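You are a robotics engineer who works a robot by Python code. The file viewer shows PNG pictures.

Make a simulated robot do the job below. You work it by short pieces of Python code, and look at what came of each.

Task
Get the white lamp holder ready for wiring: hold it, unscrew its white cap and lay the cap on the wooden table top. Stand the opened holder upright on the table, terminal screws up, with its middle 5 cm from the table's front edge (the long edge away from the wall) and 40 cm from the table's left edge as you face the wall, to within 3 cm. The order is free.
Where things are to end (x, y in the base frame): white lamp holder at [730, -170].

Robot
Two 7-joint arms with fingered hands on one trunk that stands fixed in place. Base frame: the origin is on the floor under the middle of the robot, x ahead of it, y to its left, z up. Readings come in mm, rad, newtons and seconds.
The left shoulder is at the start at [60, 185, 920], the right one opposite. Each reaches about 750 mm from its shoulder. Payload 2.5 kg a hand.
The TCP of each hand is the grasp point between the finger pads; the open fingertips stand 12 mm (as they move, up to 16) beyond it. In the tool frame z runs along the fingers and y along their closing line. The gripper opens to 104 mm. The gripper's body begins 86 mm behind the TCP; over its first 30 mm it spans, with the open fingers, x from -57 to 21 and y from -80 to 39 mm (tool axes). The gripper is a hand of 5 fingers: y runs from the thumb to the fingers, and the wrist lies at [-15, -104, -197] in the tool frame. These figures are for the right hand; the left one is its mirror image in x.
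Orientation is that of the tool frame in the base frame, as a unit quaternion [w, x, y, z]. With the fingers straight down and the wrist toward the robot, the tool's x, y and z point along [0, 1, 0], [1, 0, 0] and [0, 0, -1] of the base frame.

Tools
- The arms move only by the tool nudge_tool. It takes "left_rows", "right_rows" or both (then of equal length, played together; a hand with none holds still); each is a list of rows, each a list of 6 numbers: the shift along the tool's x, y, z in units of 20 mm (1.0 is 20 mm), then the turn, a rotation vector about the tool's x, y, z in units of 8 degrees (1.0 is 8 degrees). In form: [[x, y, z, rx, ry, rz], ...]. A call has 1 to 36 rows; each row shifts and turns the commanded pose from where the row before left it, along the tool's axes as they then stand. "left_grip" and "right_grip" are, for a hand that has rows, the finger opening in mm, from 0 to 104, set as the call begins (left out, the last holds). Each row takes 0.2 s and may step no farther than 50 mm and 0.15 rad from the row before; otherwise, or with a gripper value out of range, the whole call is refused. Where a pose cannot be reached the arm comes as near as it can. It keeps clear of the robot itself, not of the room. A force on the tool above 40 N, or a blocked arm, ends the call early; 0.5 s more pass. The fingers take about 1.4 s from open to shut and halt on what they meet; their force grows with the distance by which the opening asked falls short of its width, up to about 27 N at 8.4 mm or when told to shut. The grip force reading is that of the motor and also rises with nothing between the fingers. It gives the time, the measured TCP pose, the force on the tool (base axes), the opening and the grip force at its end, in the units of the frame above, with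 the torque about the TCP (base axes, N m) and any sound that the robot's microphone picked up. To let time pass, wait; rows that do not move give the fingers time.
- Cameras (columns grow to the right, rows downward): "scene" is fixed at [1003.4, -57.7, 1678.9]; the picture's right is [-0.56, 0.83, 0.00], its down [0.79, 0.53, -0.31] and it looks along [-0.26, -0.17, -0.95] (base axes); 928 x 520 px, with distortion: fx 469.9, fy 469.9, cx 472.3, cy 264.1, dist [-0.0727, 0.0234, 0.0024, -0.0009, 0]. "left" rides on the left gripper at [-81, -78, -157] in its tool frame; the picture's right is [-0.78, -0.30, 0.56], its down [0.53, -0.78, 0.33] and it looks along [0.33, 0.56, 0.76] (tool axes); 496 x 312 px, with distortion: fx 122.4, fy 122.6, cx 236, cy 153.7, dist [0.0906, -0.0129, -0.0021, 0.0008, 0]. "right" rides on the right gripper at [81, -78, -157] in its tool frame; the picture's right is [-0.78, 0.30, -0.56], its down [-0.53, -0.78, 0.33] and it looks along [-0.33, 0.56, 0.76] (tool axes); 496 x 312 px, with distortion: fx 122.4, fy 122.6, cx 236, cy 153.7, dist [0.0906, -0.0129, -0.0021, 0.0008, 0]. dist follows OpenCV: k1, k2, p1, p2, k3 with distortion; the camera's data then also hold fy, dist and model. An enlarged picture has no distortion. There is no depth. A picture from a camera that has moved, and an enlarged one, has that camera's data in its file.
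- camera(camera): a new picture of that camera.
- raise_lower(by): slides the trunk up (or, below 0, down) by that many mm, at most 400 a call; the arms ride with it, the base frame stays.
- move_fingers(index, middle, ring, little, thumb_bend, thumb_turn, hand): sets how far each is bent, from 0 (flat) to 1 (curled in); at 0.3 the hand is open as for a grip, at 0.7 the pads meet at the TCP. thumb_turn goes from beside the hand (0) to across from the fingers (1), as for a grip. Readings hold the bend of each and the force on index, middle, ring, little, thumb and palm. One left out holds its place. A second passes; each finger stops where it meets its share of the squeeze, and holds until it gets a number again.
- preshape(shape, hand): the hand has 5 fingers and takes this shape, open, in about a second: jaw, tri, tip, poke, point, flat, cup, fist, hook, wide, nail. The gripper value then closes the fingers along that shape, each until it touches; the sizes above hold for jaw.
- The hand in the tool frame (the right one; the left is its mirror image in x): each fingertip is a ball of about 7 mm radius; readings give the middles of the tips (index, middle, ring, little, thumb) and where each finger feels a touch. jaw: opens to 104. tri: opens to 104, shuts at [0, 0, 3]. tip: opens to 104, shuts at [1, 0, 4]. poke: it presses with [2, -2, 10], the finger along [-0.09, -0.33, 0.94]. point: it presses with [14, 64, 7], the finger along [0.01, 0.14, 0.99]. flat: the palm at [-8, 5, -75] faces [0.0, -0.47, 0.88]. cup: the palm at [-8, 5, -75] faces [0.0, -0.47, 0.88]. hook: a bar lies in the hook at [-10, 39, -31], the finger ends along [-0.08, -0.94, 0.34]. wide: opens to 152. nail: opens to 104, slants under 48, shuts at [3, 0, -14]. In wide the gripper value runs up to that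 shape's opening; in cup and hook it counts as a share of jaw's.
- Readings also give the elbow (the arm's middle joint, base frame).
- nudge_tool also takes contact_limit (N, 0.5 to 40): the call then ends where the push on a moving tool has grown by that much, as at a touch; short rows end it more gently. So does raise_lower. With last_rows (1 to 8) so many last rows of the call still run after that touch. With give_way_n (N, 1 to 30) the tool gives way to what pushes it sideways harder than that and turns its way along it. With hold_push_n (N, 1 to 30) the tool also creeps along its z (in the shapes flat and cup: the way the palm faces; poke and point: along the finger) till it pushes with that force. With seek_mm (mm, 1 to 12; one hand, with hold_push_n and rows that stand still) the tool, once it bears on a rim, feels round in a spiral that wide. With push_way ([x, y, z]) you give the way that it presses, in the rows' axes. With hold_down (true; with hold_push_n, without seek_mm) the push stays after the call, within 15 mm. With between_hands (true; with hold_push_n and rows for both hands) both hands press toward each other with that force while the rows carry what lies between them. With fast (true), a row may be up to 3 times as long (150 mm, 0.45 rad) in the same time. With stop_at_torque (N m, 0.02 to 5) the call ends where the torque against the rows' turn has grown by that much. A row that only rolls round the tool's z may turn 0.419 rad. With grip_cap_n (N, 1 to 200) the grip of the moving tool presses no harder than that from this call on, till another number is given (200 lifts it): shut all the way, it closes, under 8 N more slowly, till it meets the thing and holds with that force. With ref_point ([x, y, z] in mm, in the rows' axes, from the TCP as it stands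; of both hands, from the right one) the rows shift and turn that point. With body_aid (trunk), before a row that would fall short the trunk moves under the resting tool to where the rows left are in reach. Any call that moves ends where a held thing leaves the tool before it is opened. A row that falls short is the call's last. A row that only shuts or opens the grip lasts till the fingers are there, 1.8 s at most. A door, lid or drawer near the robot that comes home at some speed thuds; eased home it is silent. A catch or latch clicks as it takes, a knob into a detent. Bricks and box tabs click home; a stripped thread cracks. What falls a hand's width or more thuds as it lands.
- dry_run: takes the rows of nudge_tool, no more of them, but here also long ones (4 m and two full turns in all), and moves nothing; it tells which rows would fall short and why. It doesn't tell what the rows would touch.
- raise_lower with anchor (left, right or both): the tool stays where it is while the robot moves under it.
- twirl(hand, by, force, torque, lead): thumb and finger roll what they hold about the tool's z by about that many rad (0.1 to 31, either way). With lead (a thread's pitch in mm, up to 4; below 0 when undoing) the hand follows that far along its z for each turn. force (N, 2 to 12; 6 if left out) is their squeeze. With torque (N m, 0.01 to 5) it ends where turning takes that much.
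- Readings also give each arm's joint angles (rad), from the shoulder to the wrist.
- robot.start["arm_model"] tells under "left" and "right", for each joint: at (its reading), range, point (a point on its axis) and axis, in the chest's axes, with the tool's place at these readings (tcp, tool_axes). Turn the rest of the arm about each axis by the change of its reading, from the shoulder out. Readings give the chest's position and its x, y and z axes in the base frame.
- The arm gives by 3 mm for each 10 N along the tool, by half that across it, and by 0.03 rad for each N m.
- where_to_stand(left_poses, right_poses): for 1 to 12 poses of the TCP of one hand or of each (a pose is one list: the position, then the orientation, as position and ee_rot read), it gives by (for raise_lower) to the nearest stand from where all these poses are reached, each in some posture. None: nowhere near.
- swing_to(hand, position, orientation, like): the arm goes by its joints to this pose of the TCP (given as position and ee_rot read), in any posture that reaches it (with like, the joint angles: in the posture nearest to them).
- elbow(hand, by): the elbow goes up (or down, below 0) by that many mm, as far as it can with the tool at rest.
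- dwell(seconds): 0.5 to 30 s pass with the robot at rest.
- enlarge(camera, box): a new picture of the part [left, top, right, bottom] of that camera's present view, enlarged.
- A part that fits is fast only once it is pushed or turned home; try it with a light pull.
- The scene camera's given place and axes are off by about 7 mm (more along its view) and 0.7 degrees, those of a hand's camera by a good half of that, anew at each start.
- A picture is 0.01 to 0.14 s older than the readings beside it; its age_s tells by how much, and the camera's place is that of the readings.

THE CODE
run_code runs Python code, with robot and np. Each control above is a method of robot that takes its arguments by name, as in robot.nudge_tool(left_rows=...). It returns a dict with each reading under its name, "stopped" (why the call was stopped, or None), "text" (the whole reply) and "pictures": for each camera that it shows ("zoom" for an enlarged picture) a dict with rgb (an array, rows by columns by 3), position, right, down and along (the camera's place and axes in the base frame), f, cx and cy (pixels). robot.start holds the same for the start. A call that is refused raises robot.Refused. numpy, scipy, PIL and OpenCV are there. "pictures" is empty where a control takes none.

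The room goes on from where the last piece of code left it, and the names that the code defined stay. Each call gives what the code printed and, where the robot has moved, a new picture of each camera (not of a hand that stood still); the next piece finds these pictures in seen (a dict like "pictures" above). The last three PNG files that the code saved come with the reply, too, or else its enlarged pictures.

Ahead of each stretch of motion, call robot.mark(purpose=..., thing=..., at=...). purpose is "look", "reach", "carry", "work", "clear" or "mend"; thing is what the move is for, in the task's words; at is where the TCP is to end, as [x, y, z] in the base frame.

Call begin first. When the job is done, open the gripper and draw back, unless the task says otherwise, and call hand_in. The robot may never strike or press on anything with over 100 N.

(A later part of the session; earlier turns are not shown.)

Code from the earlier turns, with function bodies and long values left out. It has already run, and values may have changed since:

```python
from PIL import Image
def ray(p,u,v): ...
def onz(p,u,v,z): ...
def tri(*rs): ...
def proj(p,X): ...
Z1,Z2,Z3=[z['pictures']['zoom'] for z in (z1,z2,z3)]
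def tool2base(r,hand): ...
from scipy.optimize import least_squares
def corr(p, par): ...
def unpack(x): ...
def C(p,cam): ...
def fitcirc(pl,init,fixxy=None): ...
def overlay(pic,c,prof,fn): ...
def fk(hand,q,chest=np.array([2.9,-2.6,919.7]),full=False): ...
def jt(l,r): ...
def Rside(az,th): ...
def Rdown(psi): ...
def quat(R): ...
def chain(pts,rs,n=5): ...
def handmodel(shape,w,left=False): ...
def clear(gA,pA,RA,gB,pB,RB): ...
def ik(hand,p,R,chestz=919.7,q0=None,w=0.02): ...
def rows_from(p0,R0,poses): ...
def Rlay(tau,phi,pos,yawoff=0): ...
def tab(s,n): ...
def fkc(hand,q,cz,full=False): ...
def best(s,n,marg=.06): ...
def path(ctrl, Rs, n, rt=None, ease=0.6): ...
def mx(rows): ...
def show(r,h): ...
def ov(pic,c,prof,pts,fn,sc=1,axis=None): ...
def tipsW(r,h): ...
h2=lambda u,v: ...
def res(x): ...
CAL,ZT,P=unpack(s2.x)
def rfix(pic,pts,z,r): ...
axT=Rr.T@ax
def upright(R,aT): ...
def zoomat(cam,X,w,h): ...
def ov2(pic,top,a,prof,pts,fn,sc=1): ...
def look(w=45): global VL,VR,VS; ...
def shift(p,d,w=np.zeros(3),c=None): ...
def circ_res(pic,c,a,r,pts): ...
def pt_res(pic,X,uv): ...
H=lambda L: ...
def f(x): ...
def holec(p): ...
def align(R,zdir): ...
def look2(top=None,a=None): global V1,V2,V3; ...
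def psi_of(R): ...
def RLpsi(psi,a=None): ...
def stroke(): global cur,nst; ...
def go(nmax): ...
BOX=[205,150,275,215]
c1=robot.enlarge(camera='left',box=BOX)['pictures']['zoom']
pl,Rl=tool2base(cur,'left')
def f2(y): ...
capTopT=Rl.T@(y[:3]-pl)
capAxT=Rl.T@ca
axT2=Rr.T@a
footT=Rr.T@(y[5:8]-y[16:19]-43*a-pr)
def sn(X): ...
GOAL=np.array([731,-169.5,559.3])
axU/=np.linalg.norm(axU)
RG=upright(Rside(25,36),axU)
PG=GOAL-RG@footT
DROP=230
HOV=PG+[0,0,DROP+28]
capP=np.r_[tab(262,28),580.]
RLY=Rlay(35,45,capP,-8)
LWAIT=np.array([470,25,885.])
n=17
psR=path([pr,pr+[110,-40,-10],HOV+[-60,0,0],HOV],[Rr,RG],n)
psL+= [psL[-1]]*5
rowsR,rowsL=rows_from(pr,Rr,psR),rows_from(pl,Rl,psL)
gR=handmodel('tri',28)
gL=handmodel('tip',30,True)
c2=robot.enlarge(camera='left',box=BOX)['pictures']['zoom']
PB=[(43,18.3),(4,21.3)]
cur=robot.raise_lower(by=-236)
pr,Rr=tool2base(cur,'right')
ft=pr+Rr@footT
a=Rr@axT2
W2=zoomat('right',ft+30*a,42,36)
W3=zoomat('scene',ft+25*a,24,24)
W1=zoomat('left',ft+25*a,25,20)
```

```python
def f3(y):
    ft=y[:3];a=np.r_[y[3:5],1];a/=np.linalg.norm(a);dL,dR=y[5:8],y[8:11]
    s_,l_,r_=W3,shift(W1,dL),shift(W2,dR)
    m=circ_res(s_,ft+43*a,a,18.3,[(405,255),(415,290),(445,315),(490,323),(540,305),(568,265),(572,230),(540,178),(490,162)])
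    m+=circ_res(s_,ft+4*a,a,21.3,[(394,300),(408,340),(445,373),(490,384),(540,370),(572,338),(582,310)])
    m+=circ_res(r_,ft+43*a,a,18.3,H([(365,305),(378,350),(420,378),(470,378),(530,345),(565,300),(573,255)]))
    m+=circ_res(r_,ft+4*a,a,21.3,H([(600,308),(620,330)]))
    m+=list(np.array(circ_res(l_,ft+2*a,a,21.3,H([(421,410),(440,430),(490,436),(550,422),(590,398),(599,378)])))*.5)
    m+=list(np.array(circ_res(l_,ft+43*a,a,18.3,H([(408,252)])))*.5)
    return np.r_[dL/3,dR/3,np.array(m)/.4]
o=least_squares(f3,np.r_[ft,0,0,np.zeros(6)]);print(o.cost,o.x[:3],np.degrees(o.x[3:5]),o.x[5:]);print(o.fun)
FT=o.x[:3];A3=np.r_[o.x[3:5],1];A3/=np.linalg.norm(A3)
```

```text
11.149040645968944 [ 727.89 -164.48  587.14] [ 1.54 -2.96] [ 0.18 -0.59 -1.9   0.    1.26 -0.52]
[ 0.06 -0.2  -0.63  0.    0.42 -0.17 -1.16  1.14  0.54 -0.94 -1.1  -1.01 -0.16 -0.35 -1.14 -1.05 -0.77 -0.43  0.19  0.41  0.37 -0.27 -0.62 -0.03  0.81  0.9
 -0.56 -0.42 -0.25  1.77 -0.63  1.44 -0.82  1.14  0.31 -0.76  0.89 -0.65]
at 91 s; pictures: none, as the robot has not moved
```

```python
footT3=Rr.T@(FT-pr);RG3=upright(Rr,Rr.T@A3)
PG3=np.array([730.8,-169.5,559.3])-RG3@footT3;print(PG3)
ps=path([pr,PG3+[0,0,18],PG3+[0,0,8]],[Rr,RG3],4,ease=.3)+[(PG3+[0,0,h_],RG3) for h_ in (6,4.5,3,1.8,.6,-.6,-1.8,-3,-4.2,-5.4,-6.6)]
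robot.mark(purpose='carry',thing='white lamp holder',at=[float(v) for v in PG3])
cur=robot.nudge_tool(right_rows=rows_from(pr,Rr,ps),contact_limit=2.5);show(cur,'right');print(cur['text'][:200])
pr,Rr=tool2base(cur,'right');ft=pr+Rr@footT3;a=np.array([0,0,1.]);print(ft)
W3=zoomat('scene',ft+25*a,24,24);ov2(W3,ft,a,PB,tipsW(cur,'right')[[0,1,4]],'c.png')
W1=zoomat('left',ft+25*a,25,20);ov2(W1,ft,a,PB,tipsW(cur,'right')[[0,1,4]],'a.png',2)
```

```text
[ 731.09 -174.16  589.66]
{'position': [730.5, -175.1, 586.2], 'ee_rot': [-0.072, 0.871, 0.205, 0.441], 'contact_force': [0.0, 1.5, 1.1], 'wrist_torque': [-0.01, 0.01, 0.02], 'opening': 21.3, 'gripper_force': 26.9, 'shape': 'tri', 'bend': [0.61, 0.61, 1.0, 1.0, 0.57, 1.0], 'finger forces': [13.7, 11.9, 0.0, 0.0, 26.8, 0.1], 'fingertips': [[8.8, 18.2, 3.8], [-7.6, 19.0, 4.5], [-24.6, -4.2, -65.3], [-37.0, -6.7, -70.7], [0.0, -23.7, 2.6]], 'touch': [[8.6, 13.8, 4.0], [-8.3, 14.3, 4.0], None, None, [1.1, -19.4, 2.7]], 'joint angles': [1.133, 0.185, -0.524, 1.073, -0.089, -1.169, 1.81], 'elbow': [311.6, -224.5, 587.4]} stopped: stopped in row 13 (right hand): the force on the tool changed by as much as was asked; the commanded pose now lies on the row's line, as far along as the tool got clock 93.9 [3.2, 0.2, 685.7]
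clock: 93.9
left_position: [470.9, 25.3, 648.4]
left_ee_rot: [0.296, 0.781, 0.548, -0.053]
left_contact_force: [0.2, -1.1, 0.9]
left_wrist_torque: [-0.03, 0.01, 0.0]
left_opening: 27.9
left_gripper_fo
[ 730.18 -170.45  555.84]
at 94 s; pictures: scene, right, c.png, a.png
```

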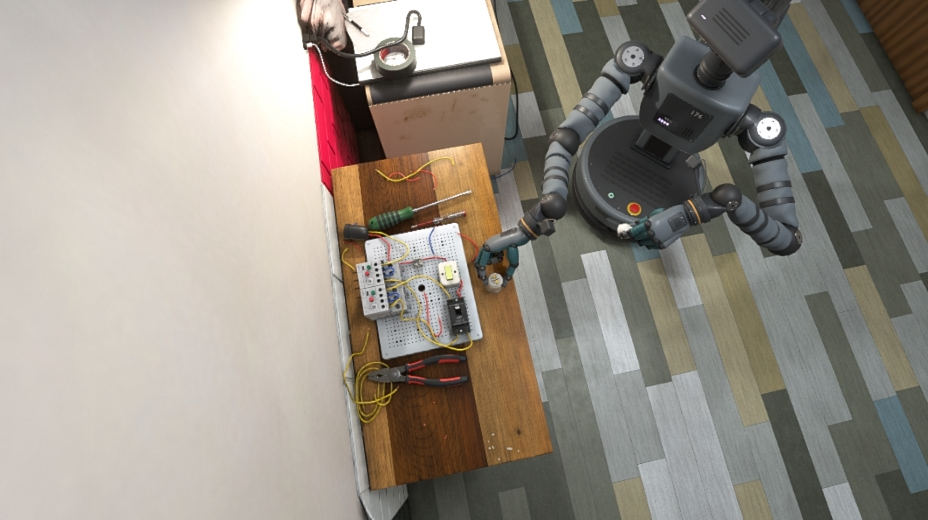

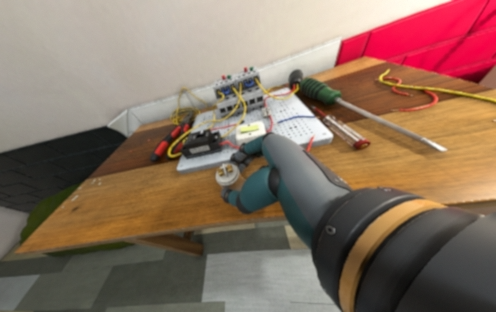

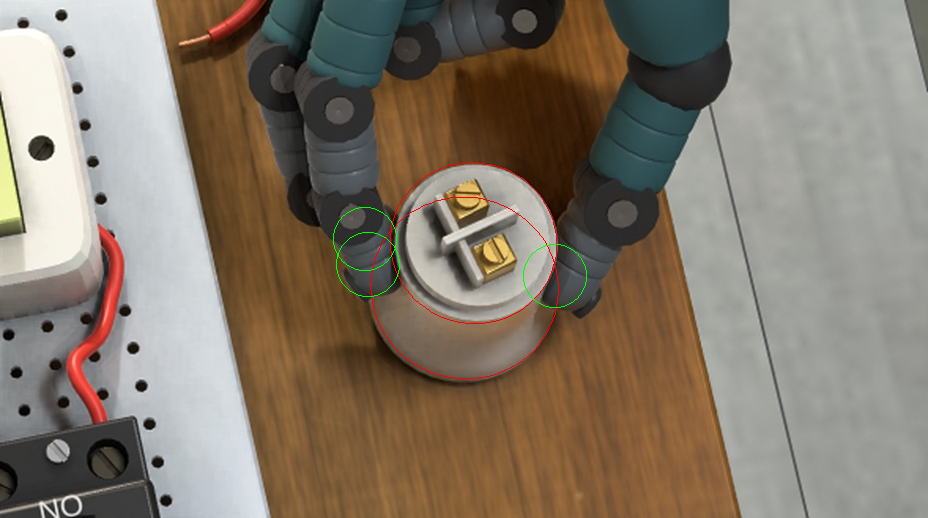

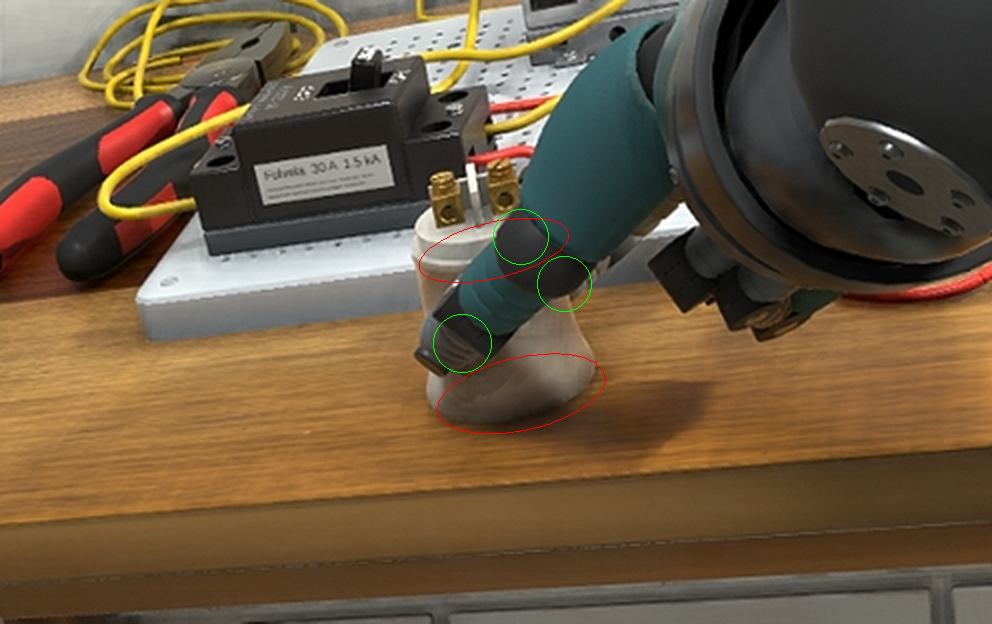

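```python
pr,Rr=tool2base(cur,'right');pl,Rl=tool2base(cur,'left')
PARK=np.array([520,-420,760.]);RPARK=Rside(8,36)
back=-Rr[:,2]
psR=path([pr,pr+back*90,pr+back*120+[0,-40,30],PARK],[Rr,Rr,RPARK],14,rt=[0,.2,1])
rowsR=[[0]*6]+rows_from(pr,Rr,psR);print(mx(rowsR),[p.round() for p,_ in psR[:6]])
t=robot.dry_run(right_rows=rowsR)['text'];print(t)
q=cur['right_joint angles']
for p_,R_ in psR[::3]+psR[-1:]:
    q,e=ik('right',p_,R_,685.7,q);print(fkc('right',q,685.7,True)[2][3].round(),end=' ')
if t.startswith('every'):
    robot.mark(purpose='clear',thing='white lamp holder',at=[float(v) for v in PARK])
    cur=robot.nudge_tool(right_rows=rowsR,right_grip=56);show(cur,'right');show(cur,'left')
    W3=zoomat('scene',np.array([690,-210,570.]),60,55);Image.fromarray(W3['rgb']).save('c.png')
```

```text
(np.float64(34.4), np.float64(0.035)) [array([ 720., -180.,  595.]), array([ 707., -187.,  607.]), array([ 691., -198.,  622.]), array([ 674., -213.,  639.]), array([ 656., -233.,  657.]), array([ 638., -255.,  674.])]
every row is in reach
right fingertips at the last pose, as now bent (base frame): [[532.0, -436.0, 765.0], [522.0, -438.0, 752.0], [454.0, -425.0, 778.0], [442.0, -425.0, 772.0], [520.0, -395.0, 759.0]]
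[ 309. -233.  582.] [ 298. -268.  578.] [ 288. -305.  590.] [ 271. -343.  608.] [ 254. -369.  623.] [ 251. -373.  626.] {'position': [521.9, -418.5, 761.1], 'ee_rot': [-0.03, 0.888, 0.065, 0.455], 'contact_force': [0.1, 0.3, -0.5], 'wrist_torque': [-0.01, -0.04, 0.01], 'opening': 56.1, 'gripper_force': 0.0, 'shape': 'tri', 'bend': [0.48, 0.48, 0.95, 0.96, 0.48, 1.0], 'finger forces': [0.0, 0.1, 0.1, 0.0, 0.0, 0.1], 'fingertips': [[8.7, 34.5, 4.4], [-9.1, 34.9, 3.7], [-25.2, -6.6, -54.2], [-35.7, -7.5, -61.9], [-0.1, -36.1, 2.4]], 'joint angles': [1.175, 0.764, -0.065, 1.77, 0.246, -1.895, 1.496], 'elbow': [248.7, -369.8, 626.6]} stopped: None clock 99.0 [2.2, 1.1, 684.1]
{'position': [472.1, 24.7, 648.8], 'ee_rot': [0.295, 0.781, 0.548, -0.053], 'contact_force': [0.5, 0.3, -0.5], 'wrist_torque': [0.01, 0.01, 0.0], 'opening': 28.5, 'gripper_force': 7.6, 'shape': 'tip', 'bend': [0.59, 1.0, 1.0, 1.0, 0.58, 1.0], 'finger forces': [7.9, 0.0, 0.0, 0.1, 8.0, 0.0], 'fingertips': [[-0.2, 19.5, 3.4], [8.5, -2.0, -58.3], [25.1, -4.4, -64.9], [37.2, -6.0, -71.2], [1.1, -22.9, 3.5]], 'touch': [[-0.5, 15.8, 4.0], None, None, None, [1.3, -18.0, 2.9]], 'joint angles': [1.199, 0.773, -0.787, 2.15, 0.986, -1.168, 1.038], 'elbow': [252.8, 361.1, 623.7]} stopped: None clock 99.0 [2.2, 1.1, 684.1]
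at 99 s; pictures: scene, right, c.png
```

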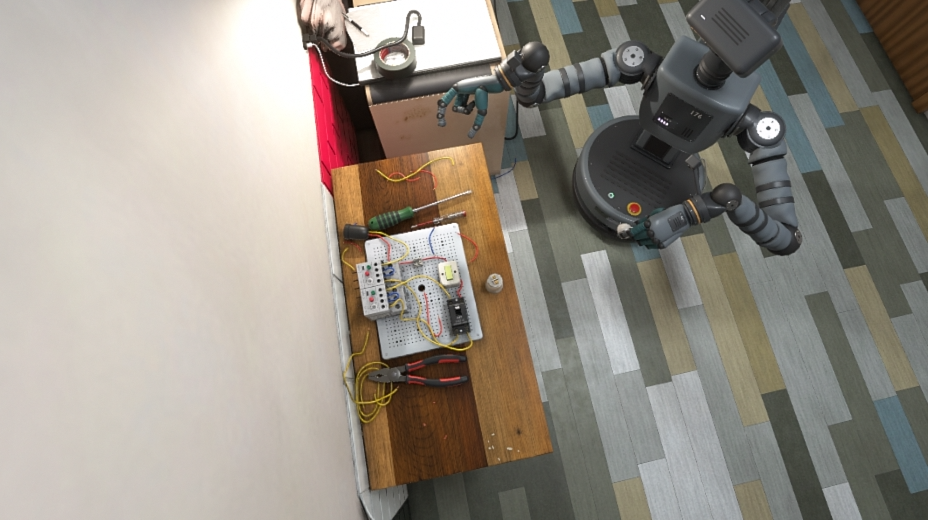

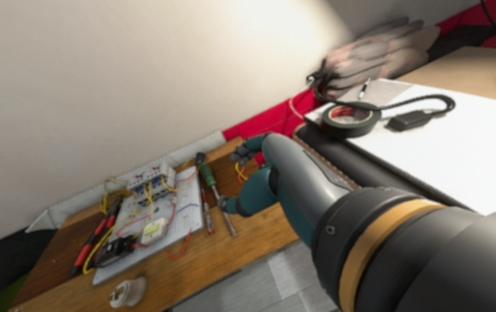

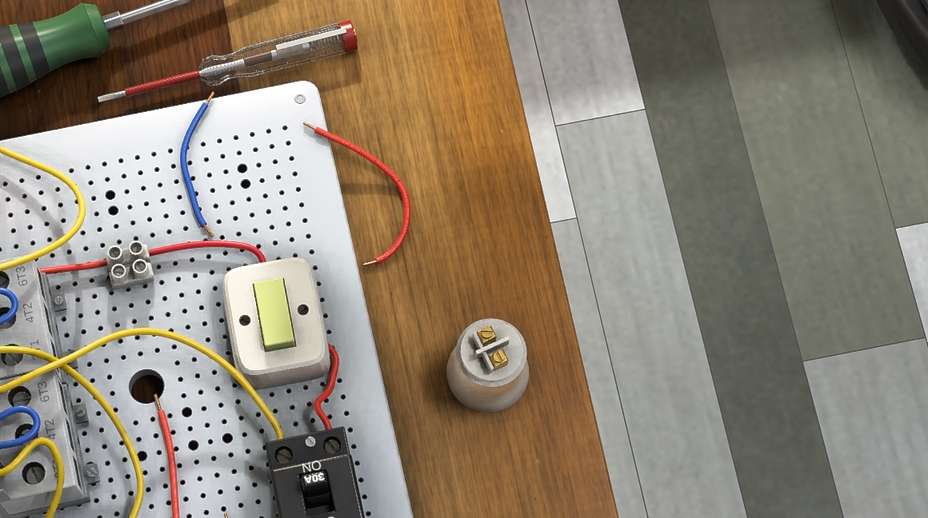

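```python
c3=robot.enlarge(camera='left',box=BOX)['pictures']['zoom']
Image.fromarray(np.hstack([c1['rgb'],c3['rgb']])).save('a.png')
pl,Rl=tool2base(cur,'left')
W3=zoomat('scene',pl,22,20);ov2(W3,pl+Rl@capTopT,Rl@capAxT,[(0,4.3),(-30,18.3)],tipsW(cur,'left')[[0,4]],'b.png')
def laypath(s_,n_,tau,phi,yo):
    cp=np.r_[tab(s_,n_),580.];R=Rlay(tau,phi,cp,yo)
    ps=path([pl,[530,-130,650],cp+[-25,25,45],cp+[0,0,16]],[Rl,R],14)+[(cp+[0,0,h_],R) for h_ in (8,0,-7)]
    return cp,R,ps
for args in ((262,28,35,45,-8),(262,32,35,45,-8),(262,28,32,45,-8),(262,32,37,45,-8),(262,36,39,45,-8),(262,32,34,30,-8)):
    cp,R,ps=laypath(*args);print(args,robot.dry_run(left_rows=rows_from(pl,Rl,ps))['text'].split('\n')[0][:200])
```

```text
(262, 28, 35, 45, -8) every row is in reach
(262, 32, 35, 45, -8) left hand would fall short: row 16 (row 16: the arm would meet the robot's body; short by 7.0 mm and 0.0 rad; no clear posture reaches the last pose from here; with body_aid the robot looks for a plac
(262, 28, 32, 45, -8) left hand would fall short: row 14 (row 14: the arm would meet the robot's body; short by 6.0 mm and 0.0 rad; no clear posture reaches the last pose from here; with body_aid the robot looks for a plac
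(262, 32, 37, 45, -8) every row is in reach
(262, 36, 39, 45, -8) every row is in reach
(262, 32, 34, 30, -8) every row is in reach
at 99 s; pictures: scene, a.png, b.png
```

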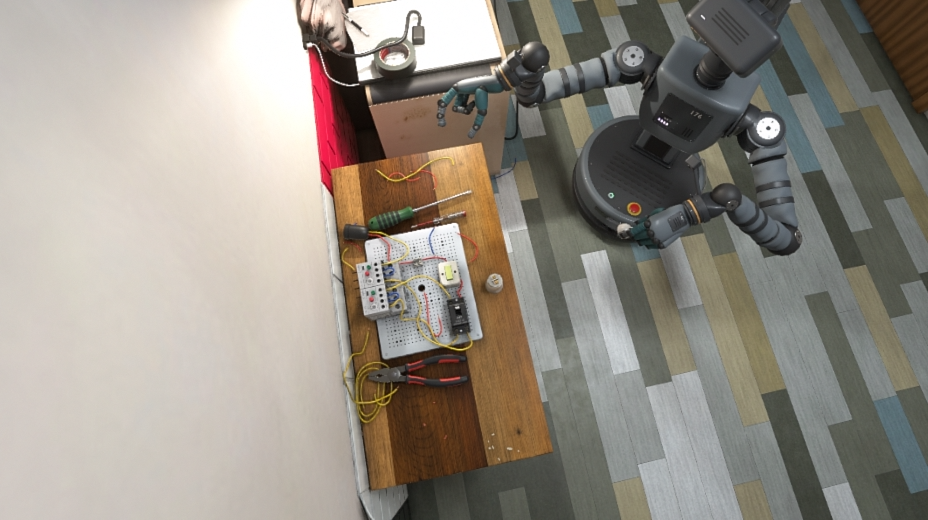

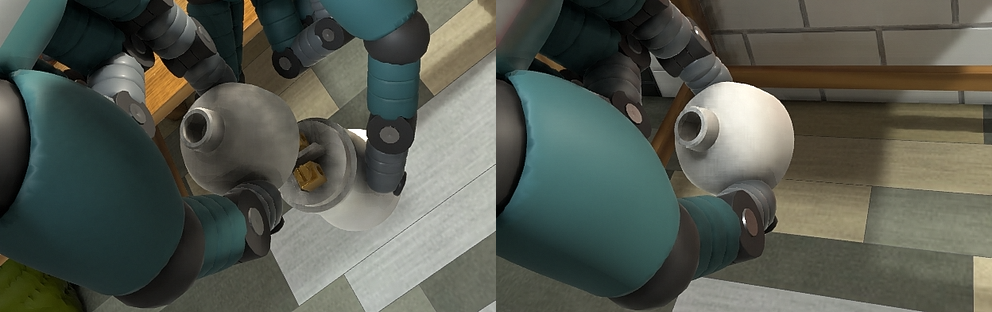

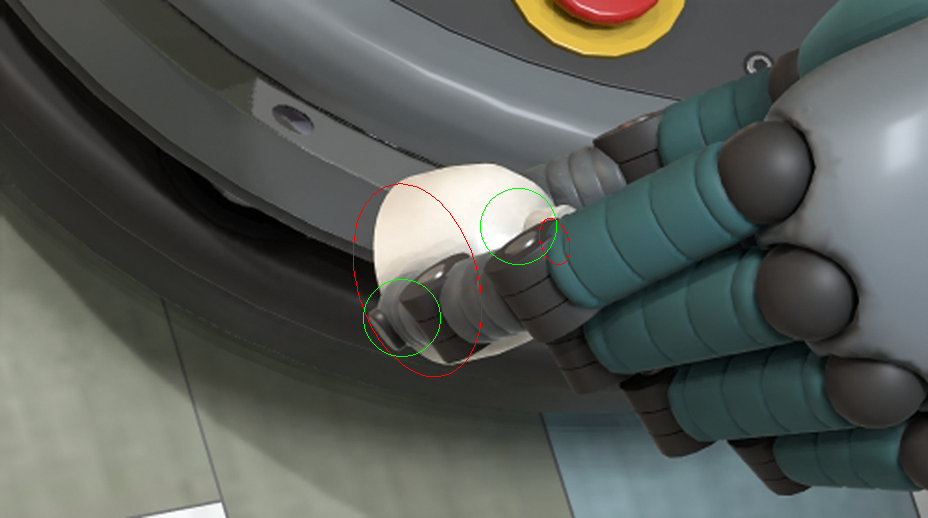

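```python
for args in ((278,29,35,45,-6),(278,32,35,45,-6),(278,32,35,45,-10),(278,34,35,45,-8)):
    cp,R,ps=laypath(*args);print(args,robot.dry_run(left_rows=rows_from(pl,Rl,ps))['text'].split('\n')[0][:120])
cp,RL2,ps=laypath(275,28,35,45,-7)
gH={'holder':np.array([[730,-170,565,22.],[730,-170,590,19],[730,-170,610,16]])}
print([clear(gH,np.zeros(3),np.eye(3),gL,*p_)[0] for p_ in ps[6::2]])
rows=rows_from(pl,Rl,ps);t=robot.dry_run(left_rows=rows)['text'];print(t,mx(rows))
if t.startswith('every'):
    robot.mark(purpose='carry',thing='white cap',at=[float(v) for v in cp])
    cur=robot.nudge_tool(left_rows=rows[:14]);show(cur,'left');print(cp)
    pl,Rl=tool2base(cur,'left')
    W3=zoomat('scene',pl,30,26);ov2(W3,pl+Rl@capTopT,Rl@capAxT,[(0,4.3),(-30,18.3)],tipsW(cur,'left')[[0,4]],'b.png')
    W2=zoomat('right',pl,40,32);ov2(W2,pl+Rl@capTopT,Rl@capAxT,[(0,4.3),(-30,18.3)],tipsW(cur,'left')[[0,4]],'c.png',2)
    c4=robot.enlarge(camera='left',box=BOX)['pictures']['zoom'];Image.fromarray(np.hstack([c3['rgb'],c4['rgb']])).save('a.png')
```

```text
(278, 29, 35, 45, -6) every row is in reach
(278, 32, 35, 45, -6) every row is in reach
(278, 32, 35, 45, -10) left hand would fall short: row 14 (row 14: the arm would meet the robot's body; short by 4.0 mm and 0.0 rad; no clear p
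(278, 34, 35, 45, -8) left hand would fall short: row 14 (row 14: the arm would meet the robot's body; short by 6.0 mm and 0.0 rad; no clear p
[(157, 'holder', 'index'), (120, 'holder', 'index'), (87, 'holder', 'ring'), (65, 'holder', 'little'), (57, 'holder', 'little'), (54, 'holder', 'little')]
every row is in reach
left fingertips at the last pose, as now bent (base frame): [[647.0, -246.0, 579.0], [614.0, -204.0, 617.0], [616.0, -185.0, 615.0], [617.0, -172.0, 614.0], [609.0, -237.0, 562.0]] (np.float64(29.5), np.float64(0.003))
{'position': [626.6, -240.6, 596.3], 'ee_rot': [0.297, 0.772, 0.559, -0.047], 'contact_force': [0.3, 0.2, 0.1], 'wrist_torque': [0.0, -0.01, -0.01], 'opening': 29.0, 'gripper_force': 8.2, 'shape': 'tip', 'bend': [0.59, 1.0, 1.0, 1.0, 0.58, 1.0], 'finger forces': [7.7, 0.0, 0.0, 0.0, 7.6, 0.0], 'fingertips': [[-0.2, 19.5, 3.4], [8.5, -2.0, -58.3], [25.1, -4.4, -64.9], [37.2, -6.0, -71.2], [0.7, -23.0, 3.3]], 'touch': [[0.6, 16.2, 4.3], None, None, None, [0.2, -18.3, 3.7]], 'joint angles': [1.546, -0.326, -1.312, 0.579, 0.888, -0.604, 0.946], 'elbow': [310.4, 77.1, 682.4]} stopped: None clock 103.0 [2.7, -2.1, 686.5]
[ 628.55 -241.54  580.  ]
at 103 s; pictures: scene, left, b.png, c.png, a.png
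```

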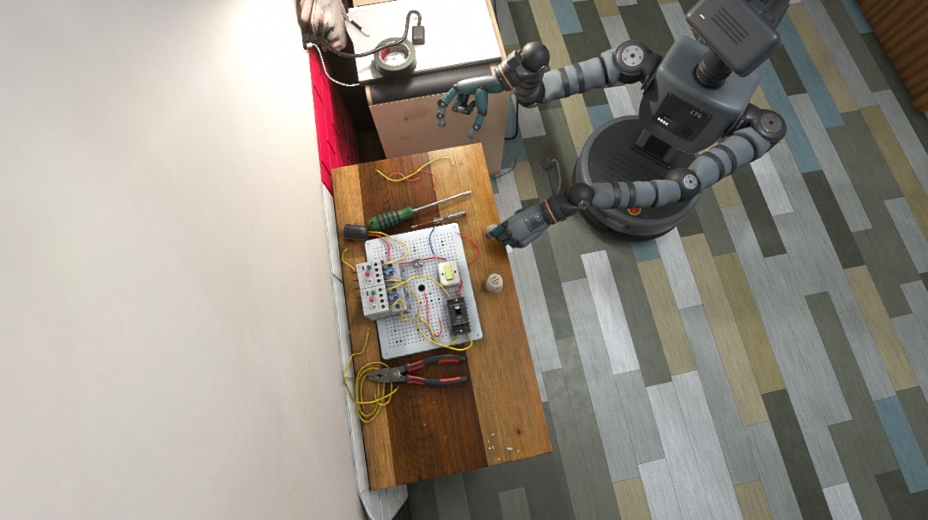

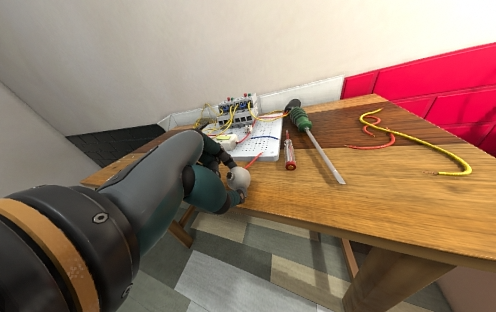

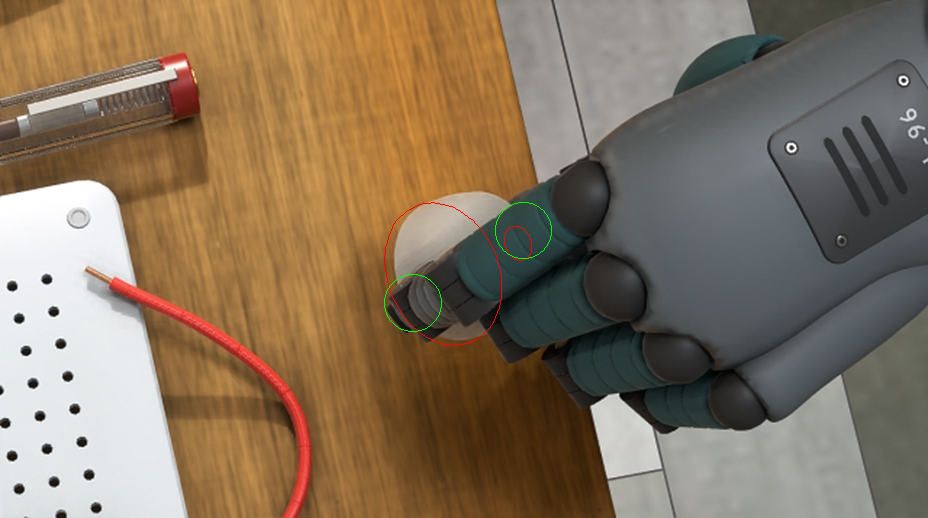

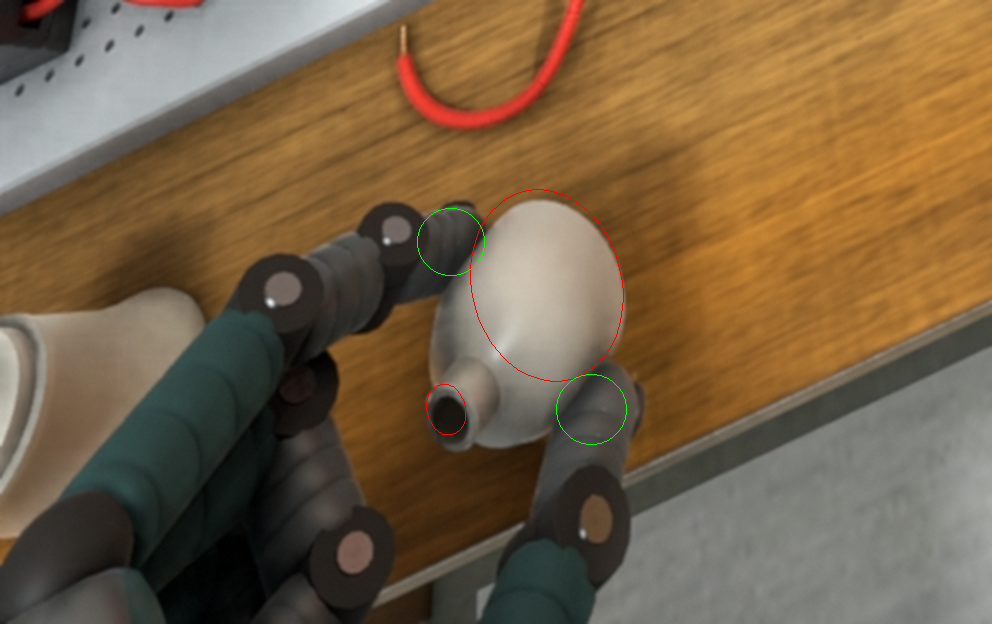

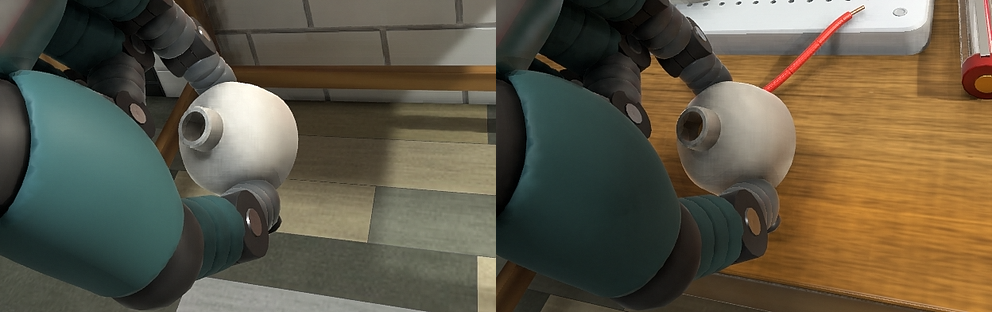

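```python
for n_ in (31,30,29,28,26):
    cp=np.r_[tab(276,n_),580.]
    ps=[(pl*.6+(cp+[0,0,8])*.4,Rl),(cp+[0,0,8],Rl)]+[(cp+[0,0,h_],Rl) for h_ in (5.5,4,2.8,1.6,.4,-.8,-2,-3.2,-4.4,-5.6,-6.8,-8)]
    rows=rows_from(pl,Rl,ps);t=robot.dry_run(left_rows=rows)['text'];print(n_,t[:100])
    if t.startswith('every'):break
robot.mark(purpose='carry',thing='white cap',at=[float(v) for v in cp])
cur=robot.nudge_tool(left_rows=rows,contact_limit=2);show(cur,'left')
pl,Rl=tool2base(cur,'left');print(sn(pl),tipsW(cur,'left'))
def capviews():
    global W2,W3
    W3=zoomat('scene',cp-[0,0,5],30,26);Image.fromarray(W3['rgb']).save('b.png')
    W2=zoomat('right',cp-[0,0,5],40,32);Image.fromarray(W2['rgb']).resize((992,624),Image.LANCZOS).save('c.png')
    c5=robot.enlarge(camera='left',box=BOX)['pictures']['zoom'];Image.fromarray(np.hstack([c4['rgb'],c5['rgb']])).save('a.png')
capviews()
```

```text
31 every row is in reach
left fingertips at the last pose, as now bent (base frame): [[651.0, -248.0, 5
{'position': [632.2, -243.1, 582.1], 'ee_rot': [0.296, 0.773, 0.559, -0.047], 'contact_force': [-0.9, 0.3, 1.8], 'wrist_torque': [0.01, 0.02, 0.0], 'opening': 28.6, 'gripper_force': 8.2, 'shape': 'tip', 'bend': [0.59, 1.0, 1.0, 1.0, 0.58, 1.0], 'finger forces': [7.4, 0.1, 0.0, 0.1, 8.9, 0.0], 'fingertips': [[-0.2, 19.5, 3.4], [8.5, -2.0, -58.3], [25.1, -4.4, -64.9], [37.2, -6.0, -71.2], [0.7, -23.0, 3.3]], 'touch': [[0.2, 15.6, 3.7], None, None, None, [1.3, -19.6, 3.9]], 'joint angles': [1.532, -0.38, -1.351, 0.457, 0.962, -0.531, 0.881], 'elbow': [303.0, 66.9, 682.8]} stopped: stopped in row 10 (left hand): the force on the tool changed by as much as was asked; the commanded pose now lies on the row's line, as far along as the tool got clock 105.5 [2.6, -2.1, 688.7]
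[276.48  31.68] [[ 650.4  -248.9   587.29]
 [ 618.51 -205.84  625.68]
 [ 620.81 -188.11  623.42]
 [ 622.24 -174.45  623.06]
 [ 612.79 -239.61  569.79]]
at 105 s; pictures: scene, left, b.png, c.png, a.png
```

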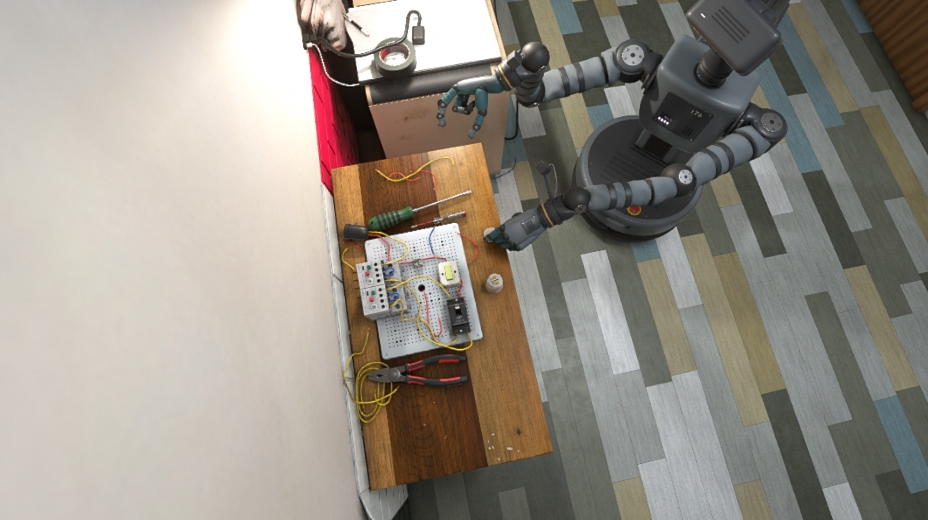

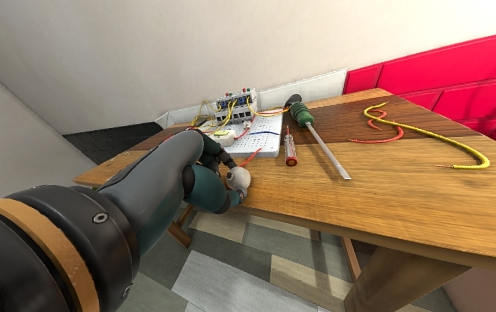

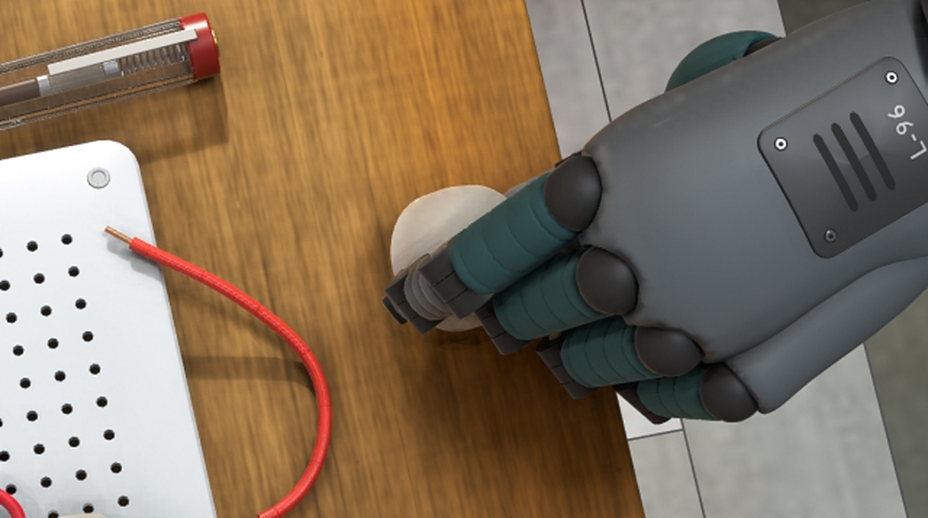

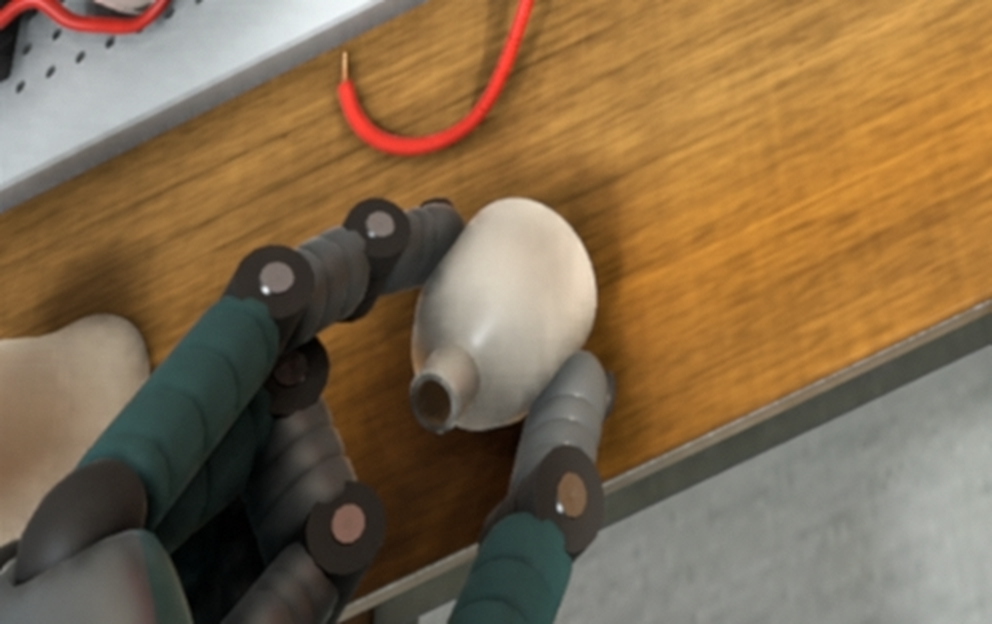

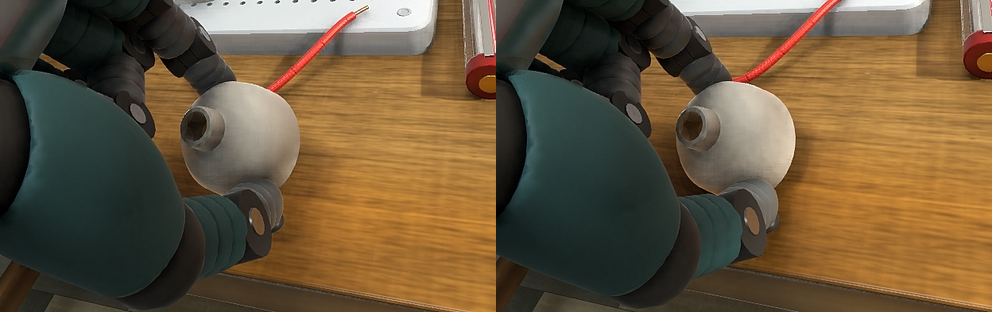

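```python
robot.mark(purpose='clear',thing='white cap',at=[float(v) for v in pl])
cur=robot.move_fingers(index=0.42,hand='left');show(cur,'left');print([(k,v) for k,v in cur.items() if 'sound' in k])
capviews()
```

```text
{'position': [632.5, -242.9, 581.9], 'ee_rot': [0.296, 0.773, 0.559, -0.047], 'contact_force': [0.2, 0.3, 0.7], 'mean force': [-0.16, 0.01, 1.07], 'wrist_torque': [-0.01, 0.01, -0.02], 'opening': 44.0, 'gripper_force': 0.2, 'shape': 'fingers', 'bend': [0.46, 1.0, 1.0, 1.0, 0.58, 1.0], 'finger forces': [0.1, 0.0, 0.0, 0.1, 0.8, 0.0], 'fingertips': [[2.6, 35.5, 4.3], [8.5, -2.0, -58.3], [25.1, -4.4, -64.9], [36.3, -6.0, -71.5], [0.7, -23.0, 3.3]], 'touch': [None, None, None, None, [5.5, -23.9, 10.5]], 'joint angles': [1.532, -0.38, -1.353, 0.457, 0.96, -0.529, 0.883], 'elbow': [302.1, 68.0, 682.1]} stopped: None clock 106.7 [2.7, -2.1, 688.7]
[]
at 107 s; pictures: scene, left, b.png, c.png, a.png
```

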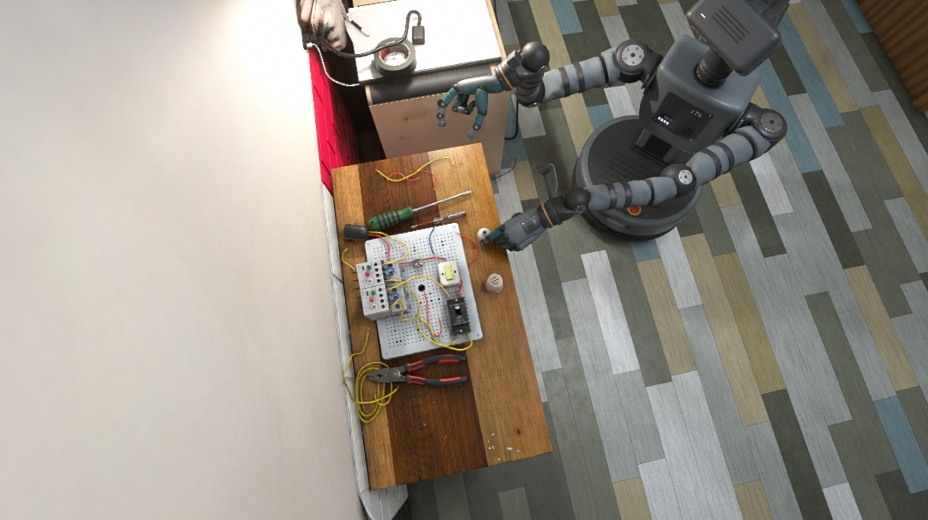

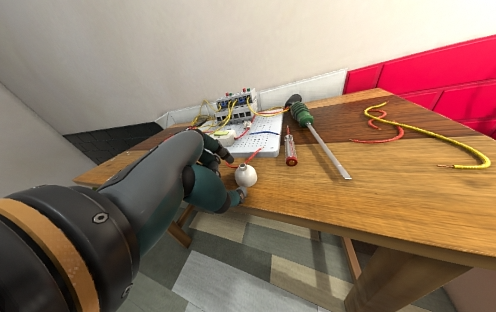

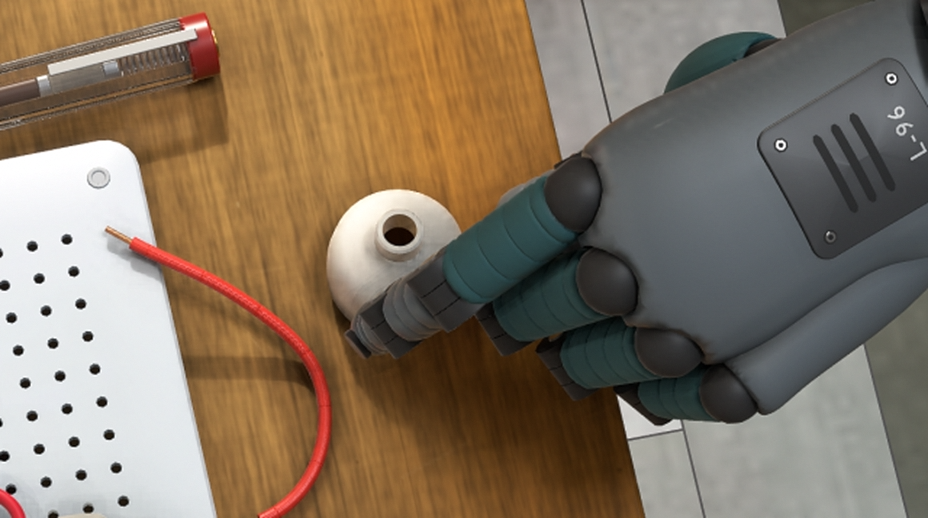

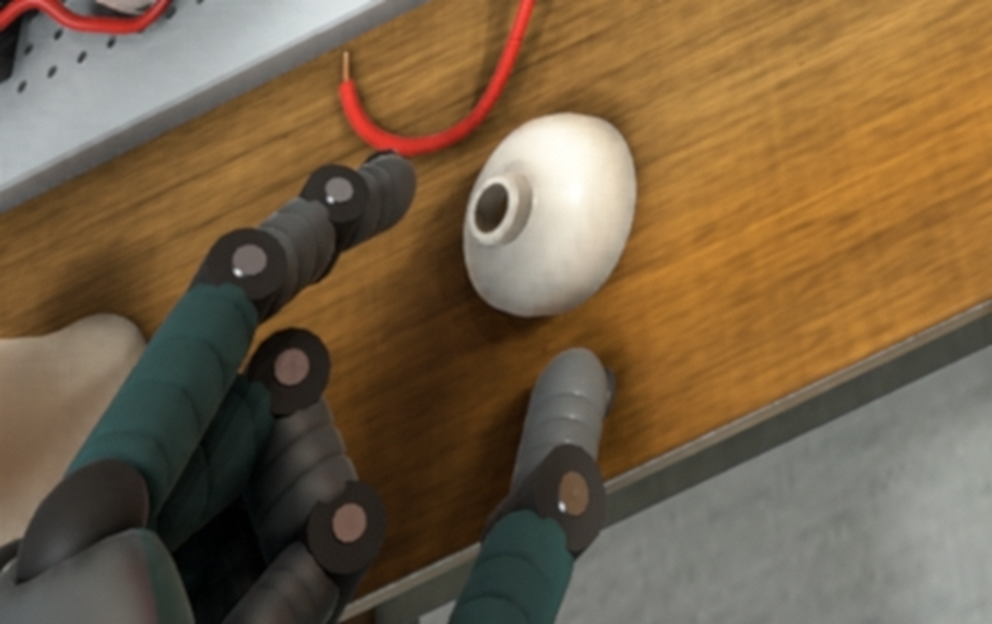

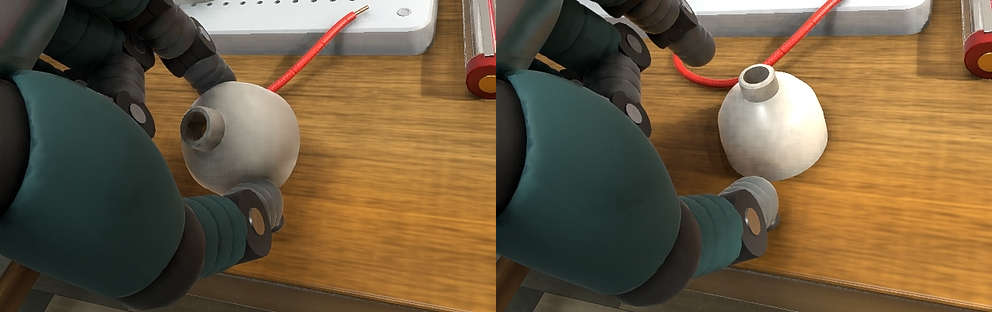

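```python
pl,Rl=tool2base(cur,'left')
END=np.array([480,-60,740.])
ps=path([pl,pl+[-15,20,75],END],[Rl,Rl],12)
rows=rows_from(pl,Rl,ps);t=robot.dry_run(left_rows=rows)['text'];print(t[:120],[p.round() for p,_ in ps[:4]])
robot.mark(purpose='clear',thing='white cap',at=[float(v) for v in END])
cur=robot.nudge_tool(left_rows=rows);show(cur,'left');show(cur,'right')
F1=zoomat('scene',np.array([690,-210,575.]),45,45);Image.fromarray(F1['rgb']).save('a.png')
F2=robot.enlarge(camera='scene',box=[310,120,570,500])['pictures']['zoom']
Image.fromarray(np.hstack([Z2['rgb'][:,290:640],F2['rgb'][:,290:640]])).save('b.png')
F3=zoomat('right',np.array([690,-210,575.]),55,32);Image.fromarray(F3['rgb']).resize((992,624),Image.LANCZOS).save('c.png')
```

```text
every row is in reach
left fingertips at the last pose, as now bent (base frame): [[512.0, -68.0, 748.0], [464.0, -23.0, [array([ 629., -239.,  594.]), array([ 623., -231.,  610.]), array([ 612., -218.,  628.]), array([ 599., -201.,  646.])]
{'position': [475.5, -59.3, 738.2], 'ee_rot': [0.297, 0.771, 0.561, -0.046], 'contact_force': [-0.3, -0.3, -0.4], 'wrist_torque': [0.04, -0.03, 0.0], 'opening': 51.3, 'gripper_force': 0.0, 'shape': 'fingers', 'bend': [0.42, 1.0, 1.0, 1.0, 0.53, 1.0], 'finger forces': [0.0, 0.0, 0.0, 0.0, 0.0, 0.0], 'fingertips': [[-5.2, 42.8, 4.9], [8.5, -2.0, -58.3], [25.1, -4.4, -64.9], [36.3, -6.0, -71.5], [0.7, -23.0, 3.3]], 'joint angles': [1.876, 0.557, -1.283, 1.901, 1.115, -1.103, 1.37], 'elbow': [285.1, 312.2, 762.6]} stopped: None clock 109.6 [1.9, -1.4, 685.7]
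{'position': [521.9, -418.7, 761.0], 'ee_rot': [-0.03, 0.888, 0.065, 0.455], 'contact_force': [-0.6, 0.1, 0.3], 'wrist_torque': [-0.02, -0.01, 0.02], 'opening': 56.1, 'gripper_force': 0.1, 'shape': 'tri', 'bend': [0.48, 0.48, 0.95, 0.96, 0.48, 1.0], 'finger forces': [0.0, 0.0, 0.0, 0.0, 0.0, 0.0], 'fingertips': [[8.7, 34.5, 4.4], [-9.1, 34.9, 3.7], [-25.2, -6.6, -54.2], [-35.7, -7.5, -61.9], [-0.1, -36.1, 2.4]], 'joint angles': [1.168, 0.764, -0.063, 1.775, 0.248, -1.894, 1.499], 'elbow': [250.2, -370.1, 627.9]} stopped: None clock 109.6 [1.9, -1.4, 685.7]
at 110 s; pictures: scene, left, a.png, b.png, c.png
```

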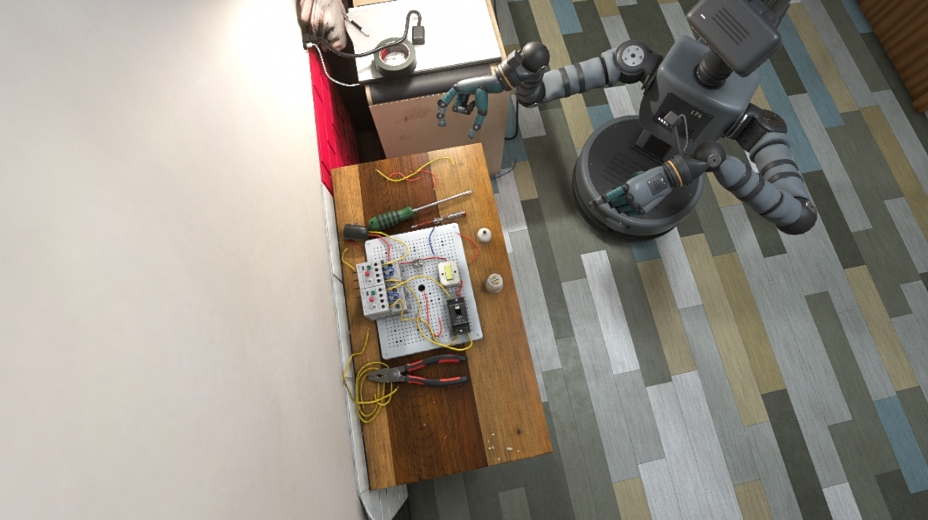

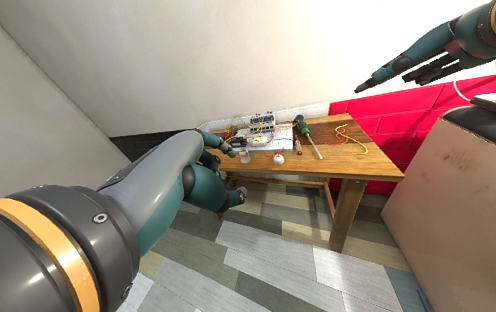

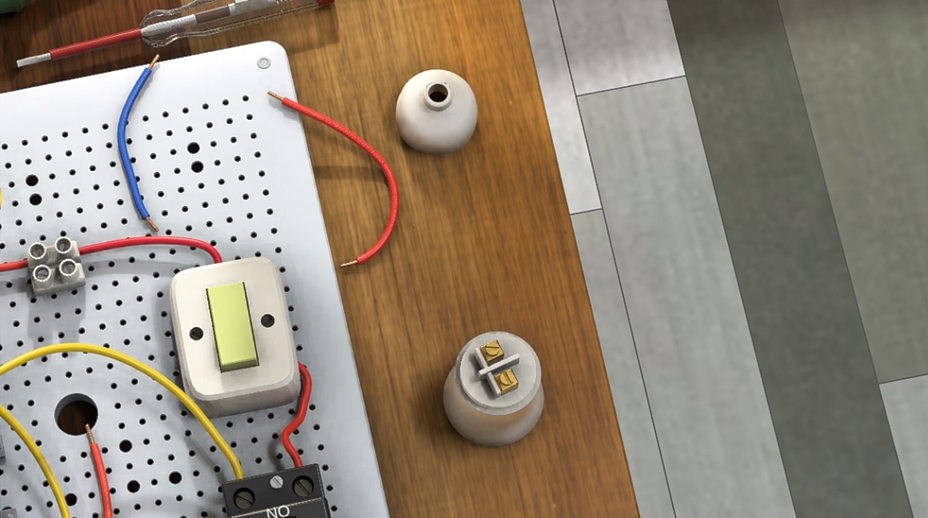

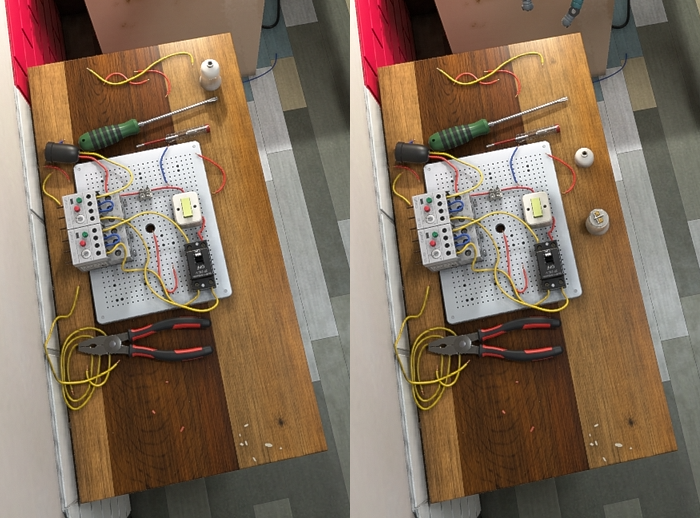

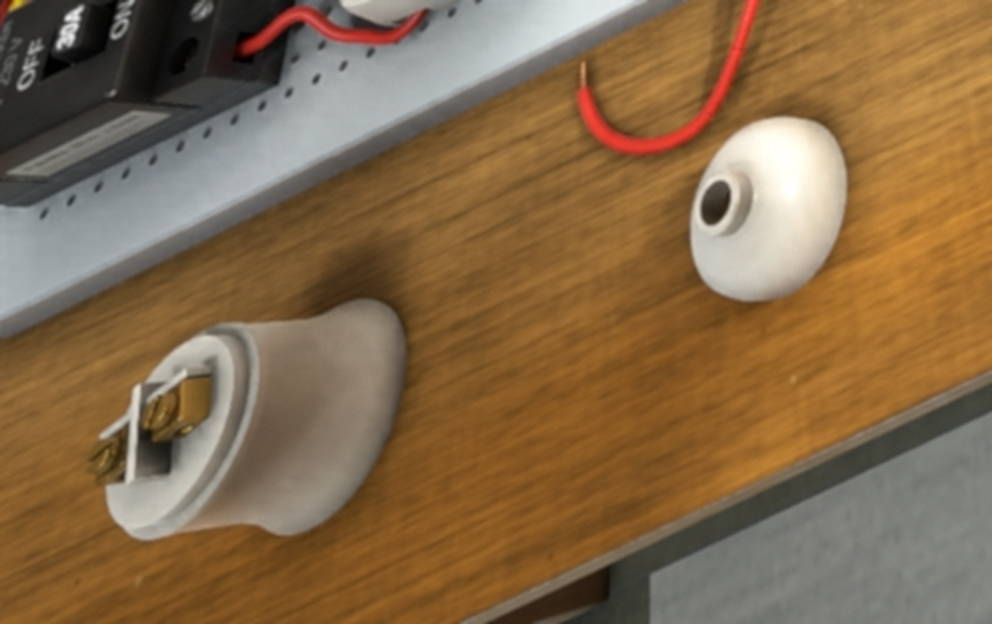

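```python
o=least_squares(lambda c:[np.hypot(*(onz(F1,u,v,563)[:2]-c))-21.3 for u,v in [(444,398),(455,428),(493,445),(530,430),(544,397)]],[730,-170])
print(o.x,o.fun,'from left edge',np.linalg.norm(P[5][:2]-P[4][:2])-sn(o.x)[0],'from front',sn(o.x)[1])
X=onz(F1,438,93,589);print('cap',X,sn(X))
```

```text
[ 731.27 -169.5 ] [-0.18  0.28 -0.07 -0.15  0.14] from left edge 401.853079162538 from front 49.690511286159385
cap [ 638.04 -260.2   589.  ] [268.52  47.9 ]
at 110 s; pictures: none, as the robot has not moved
```

Request:
hand_in()

```text
Handed in.
```

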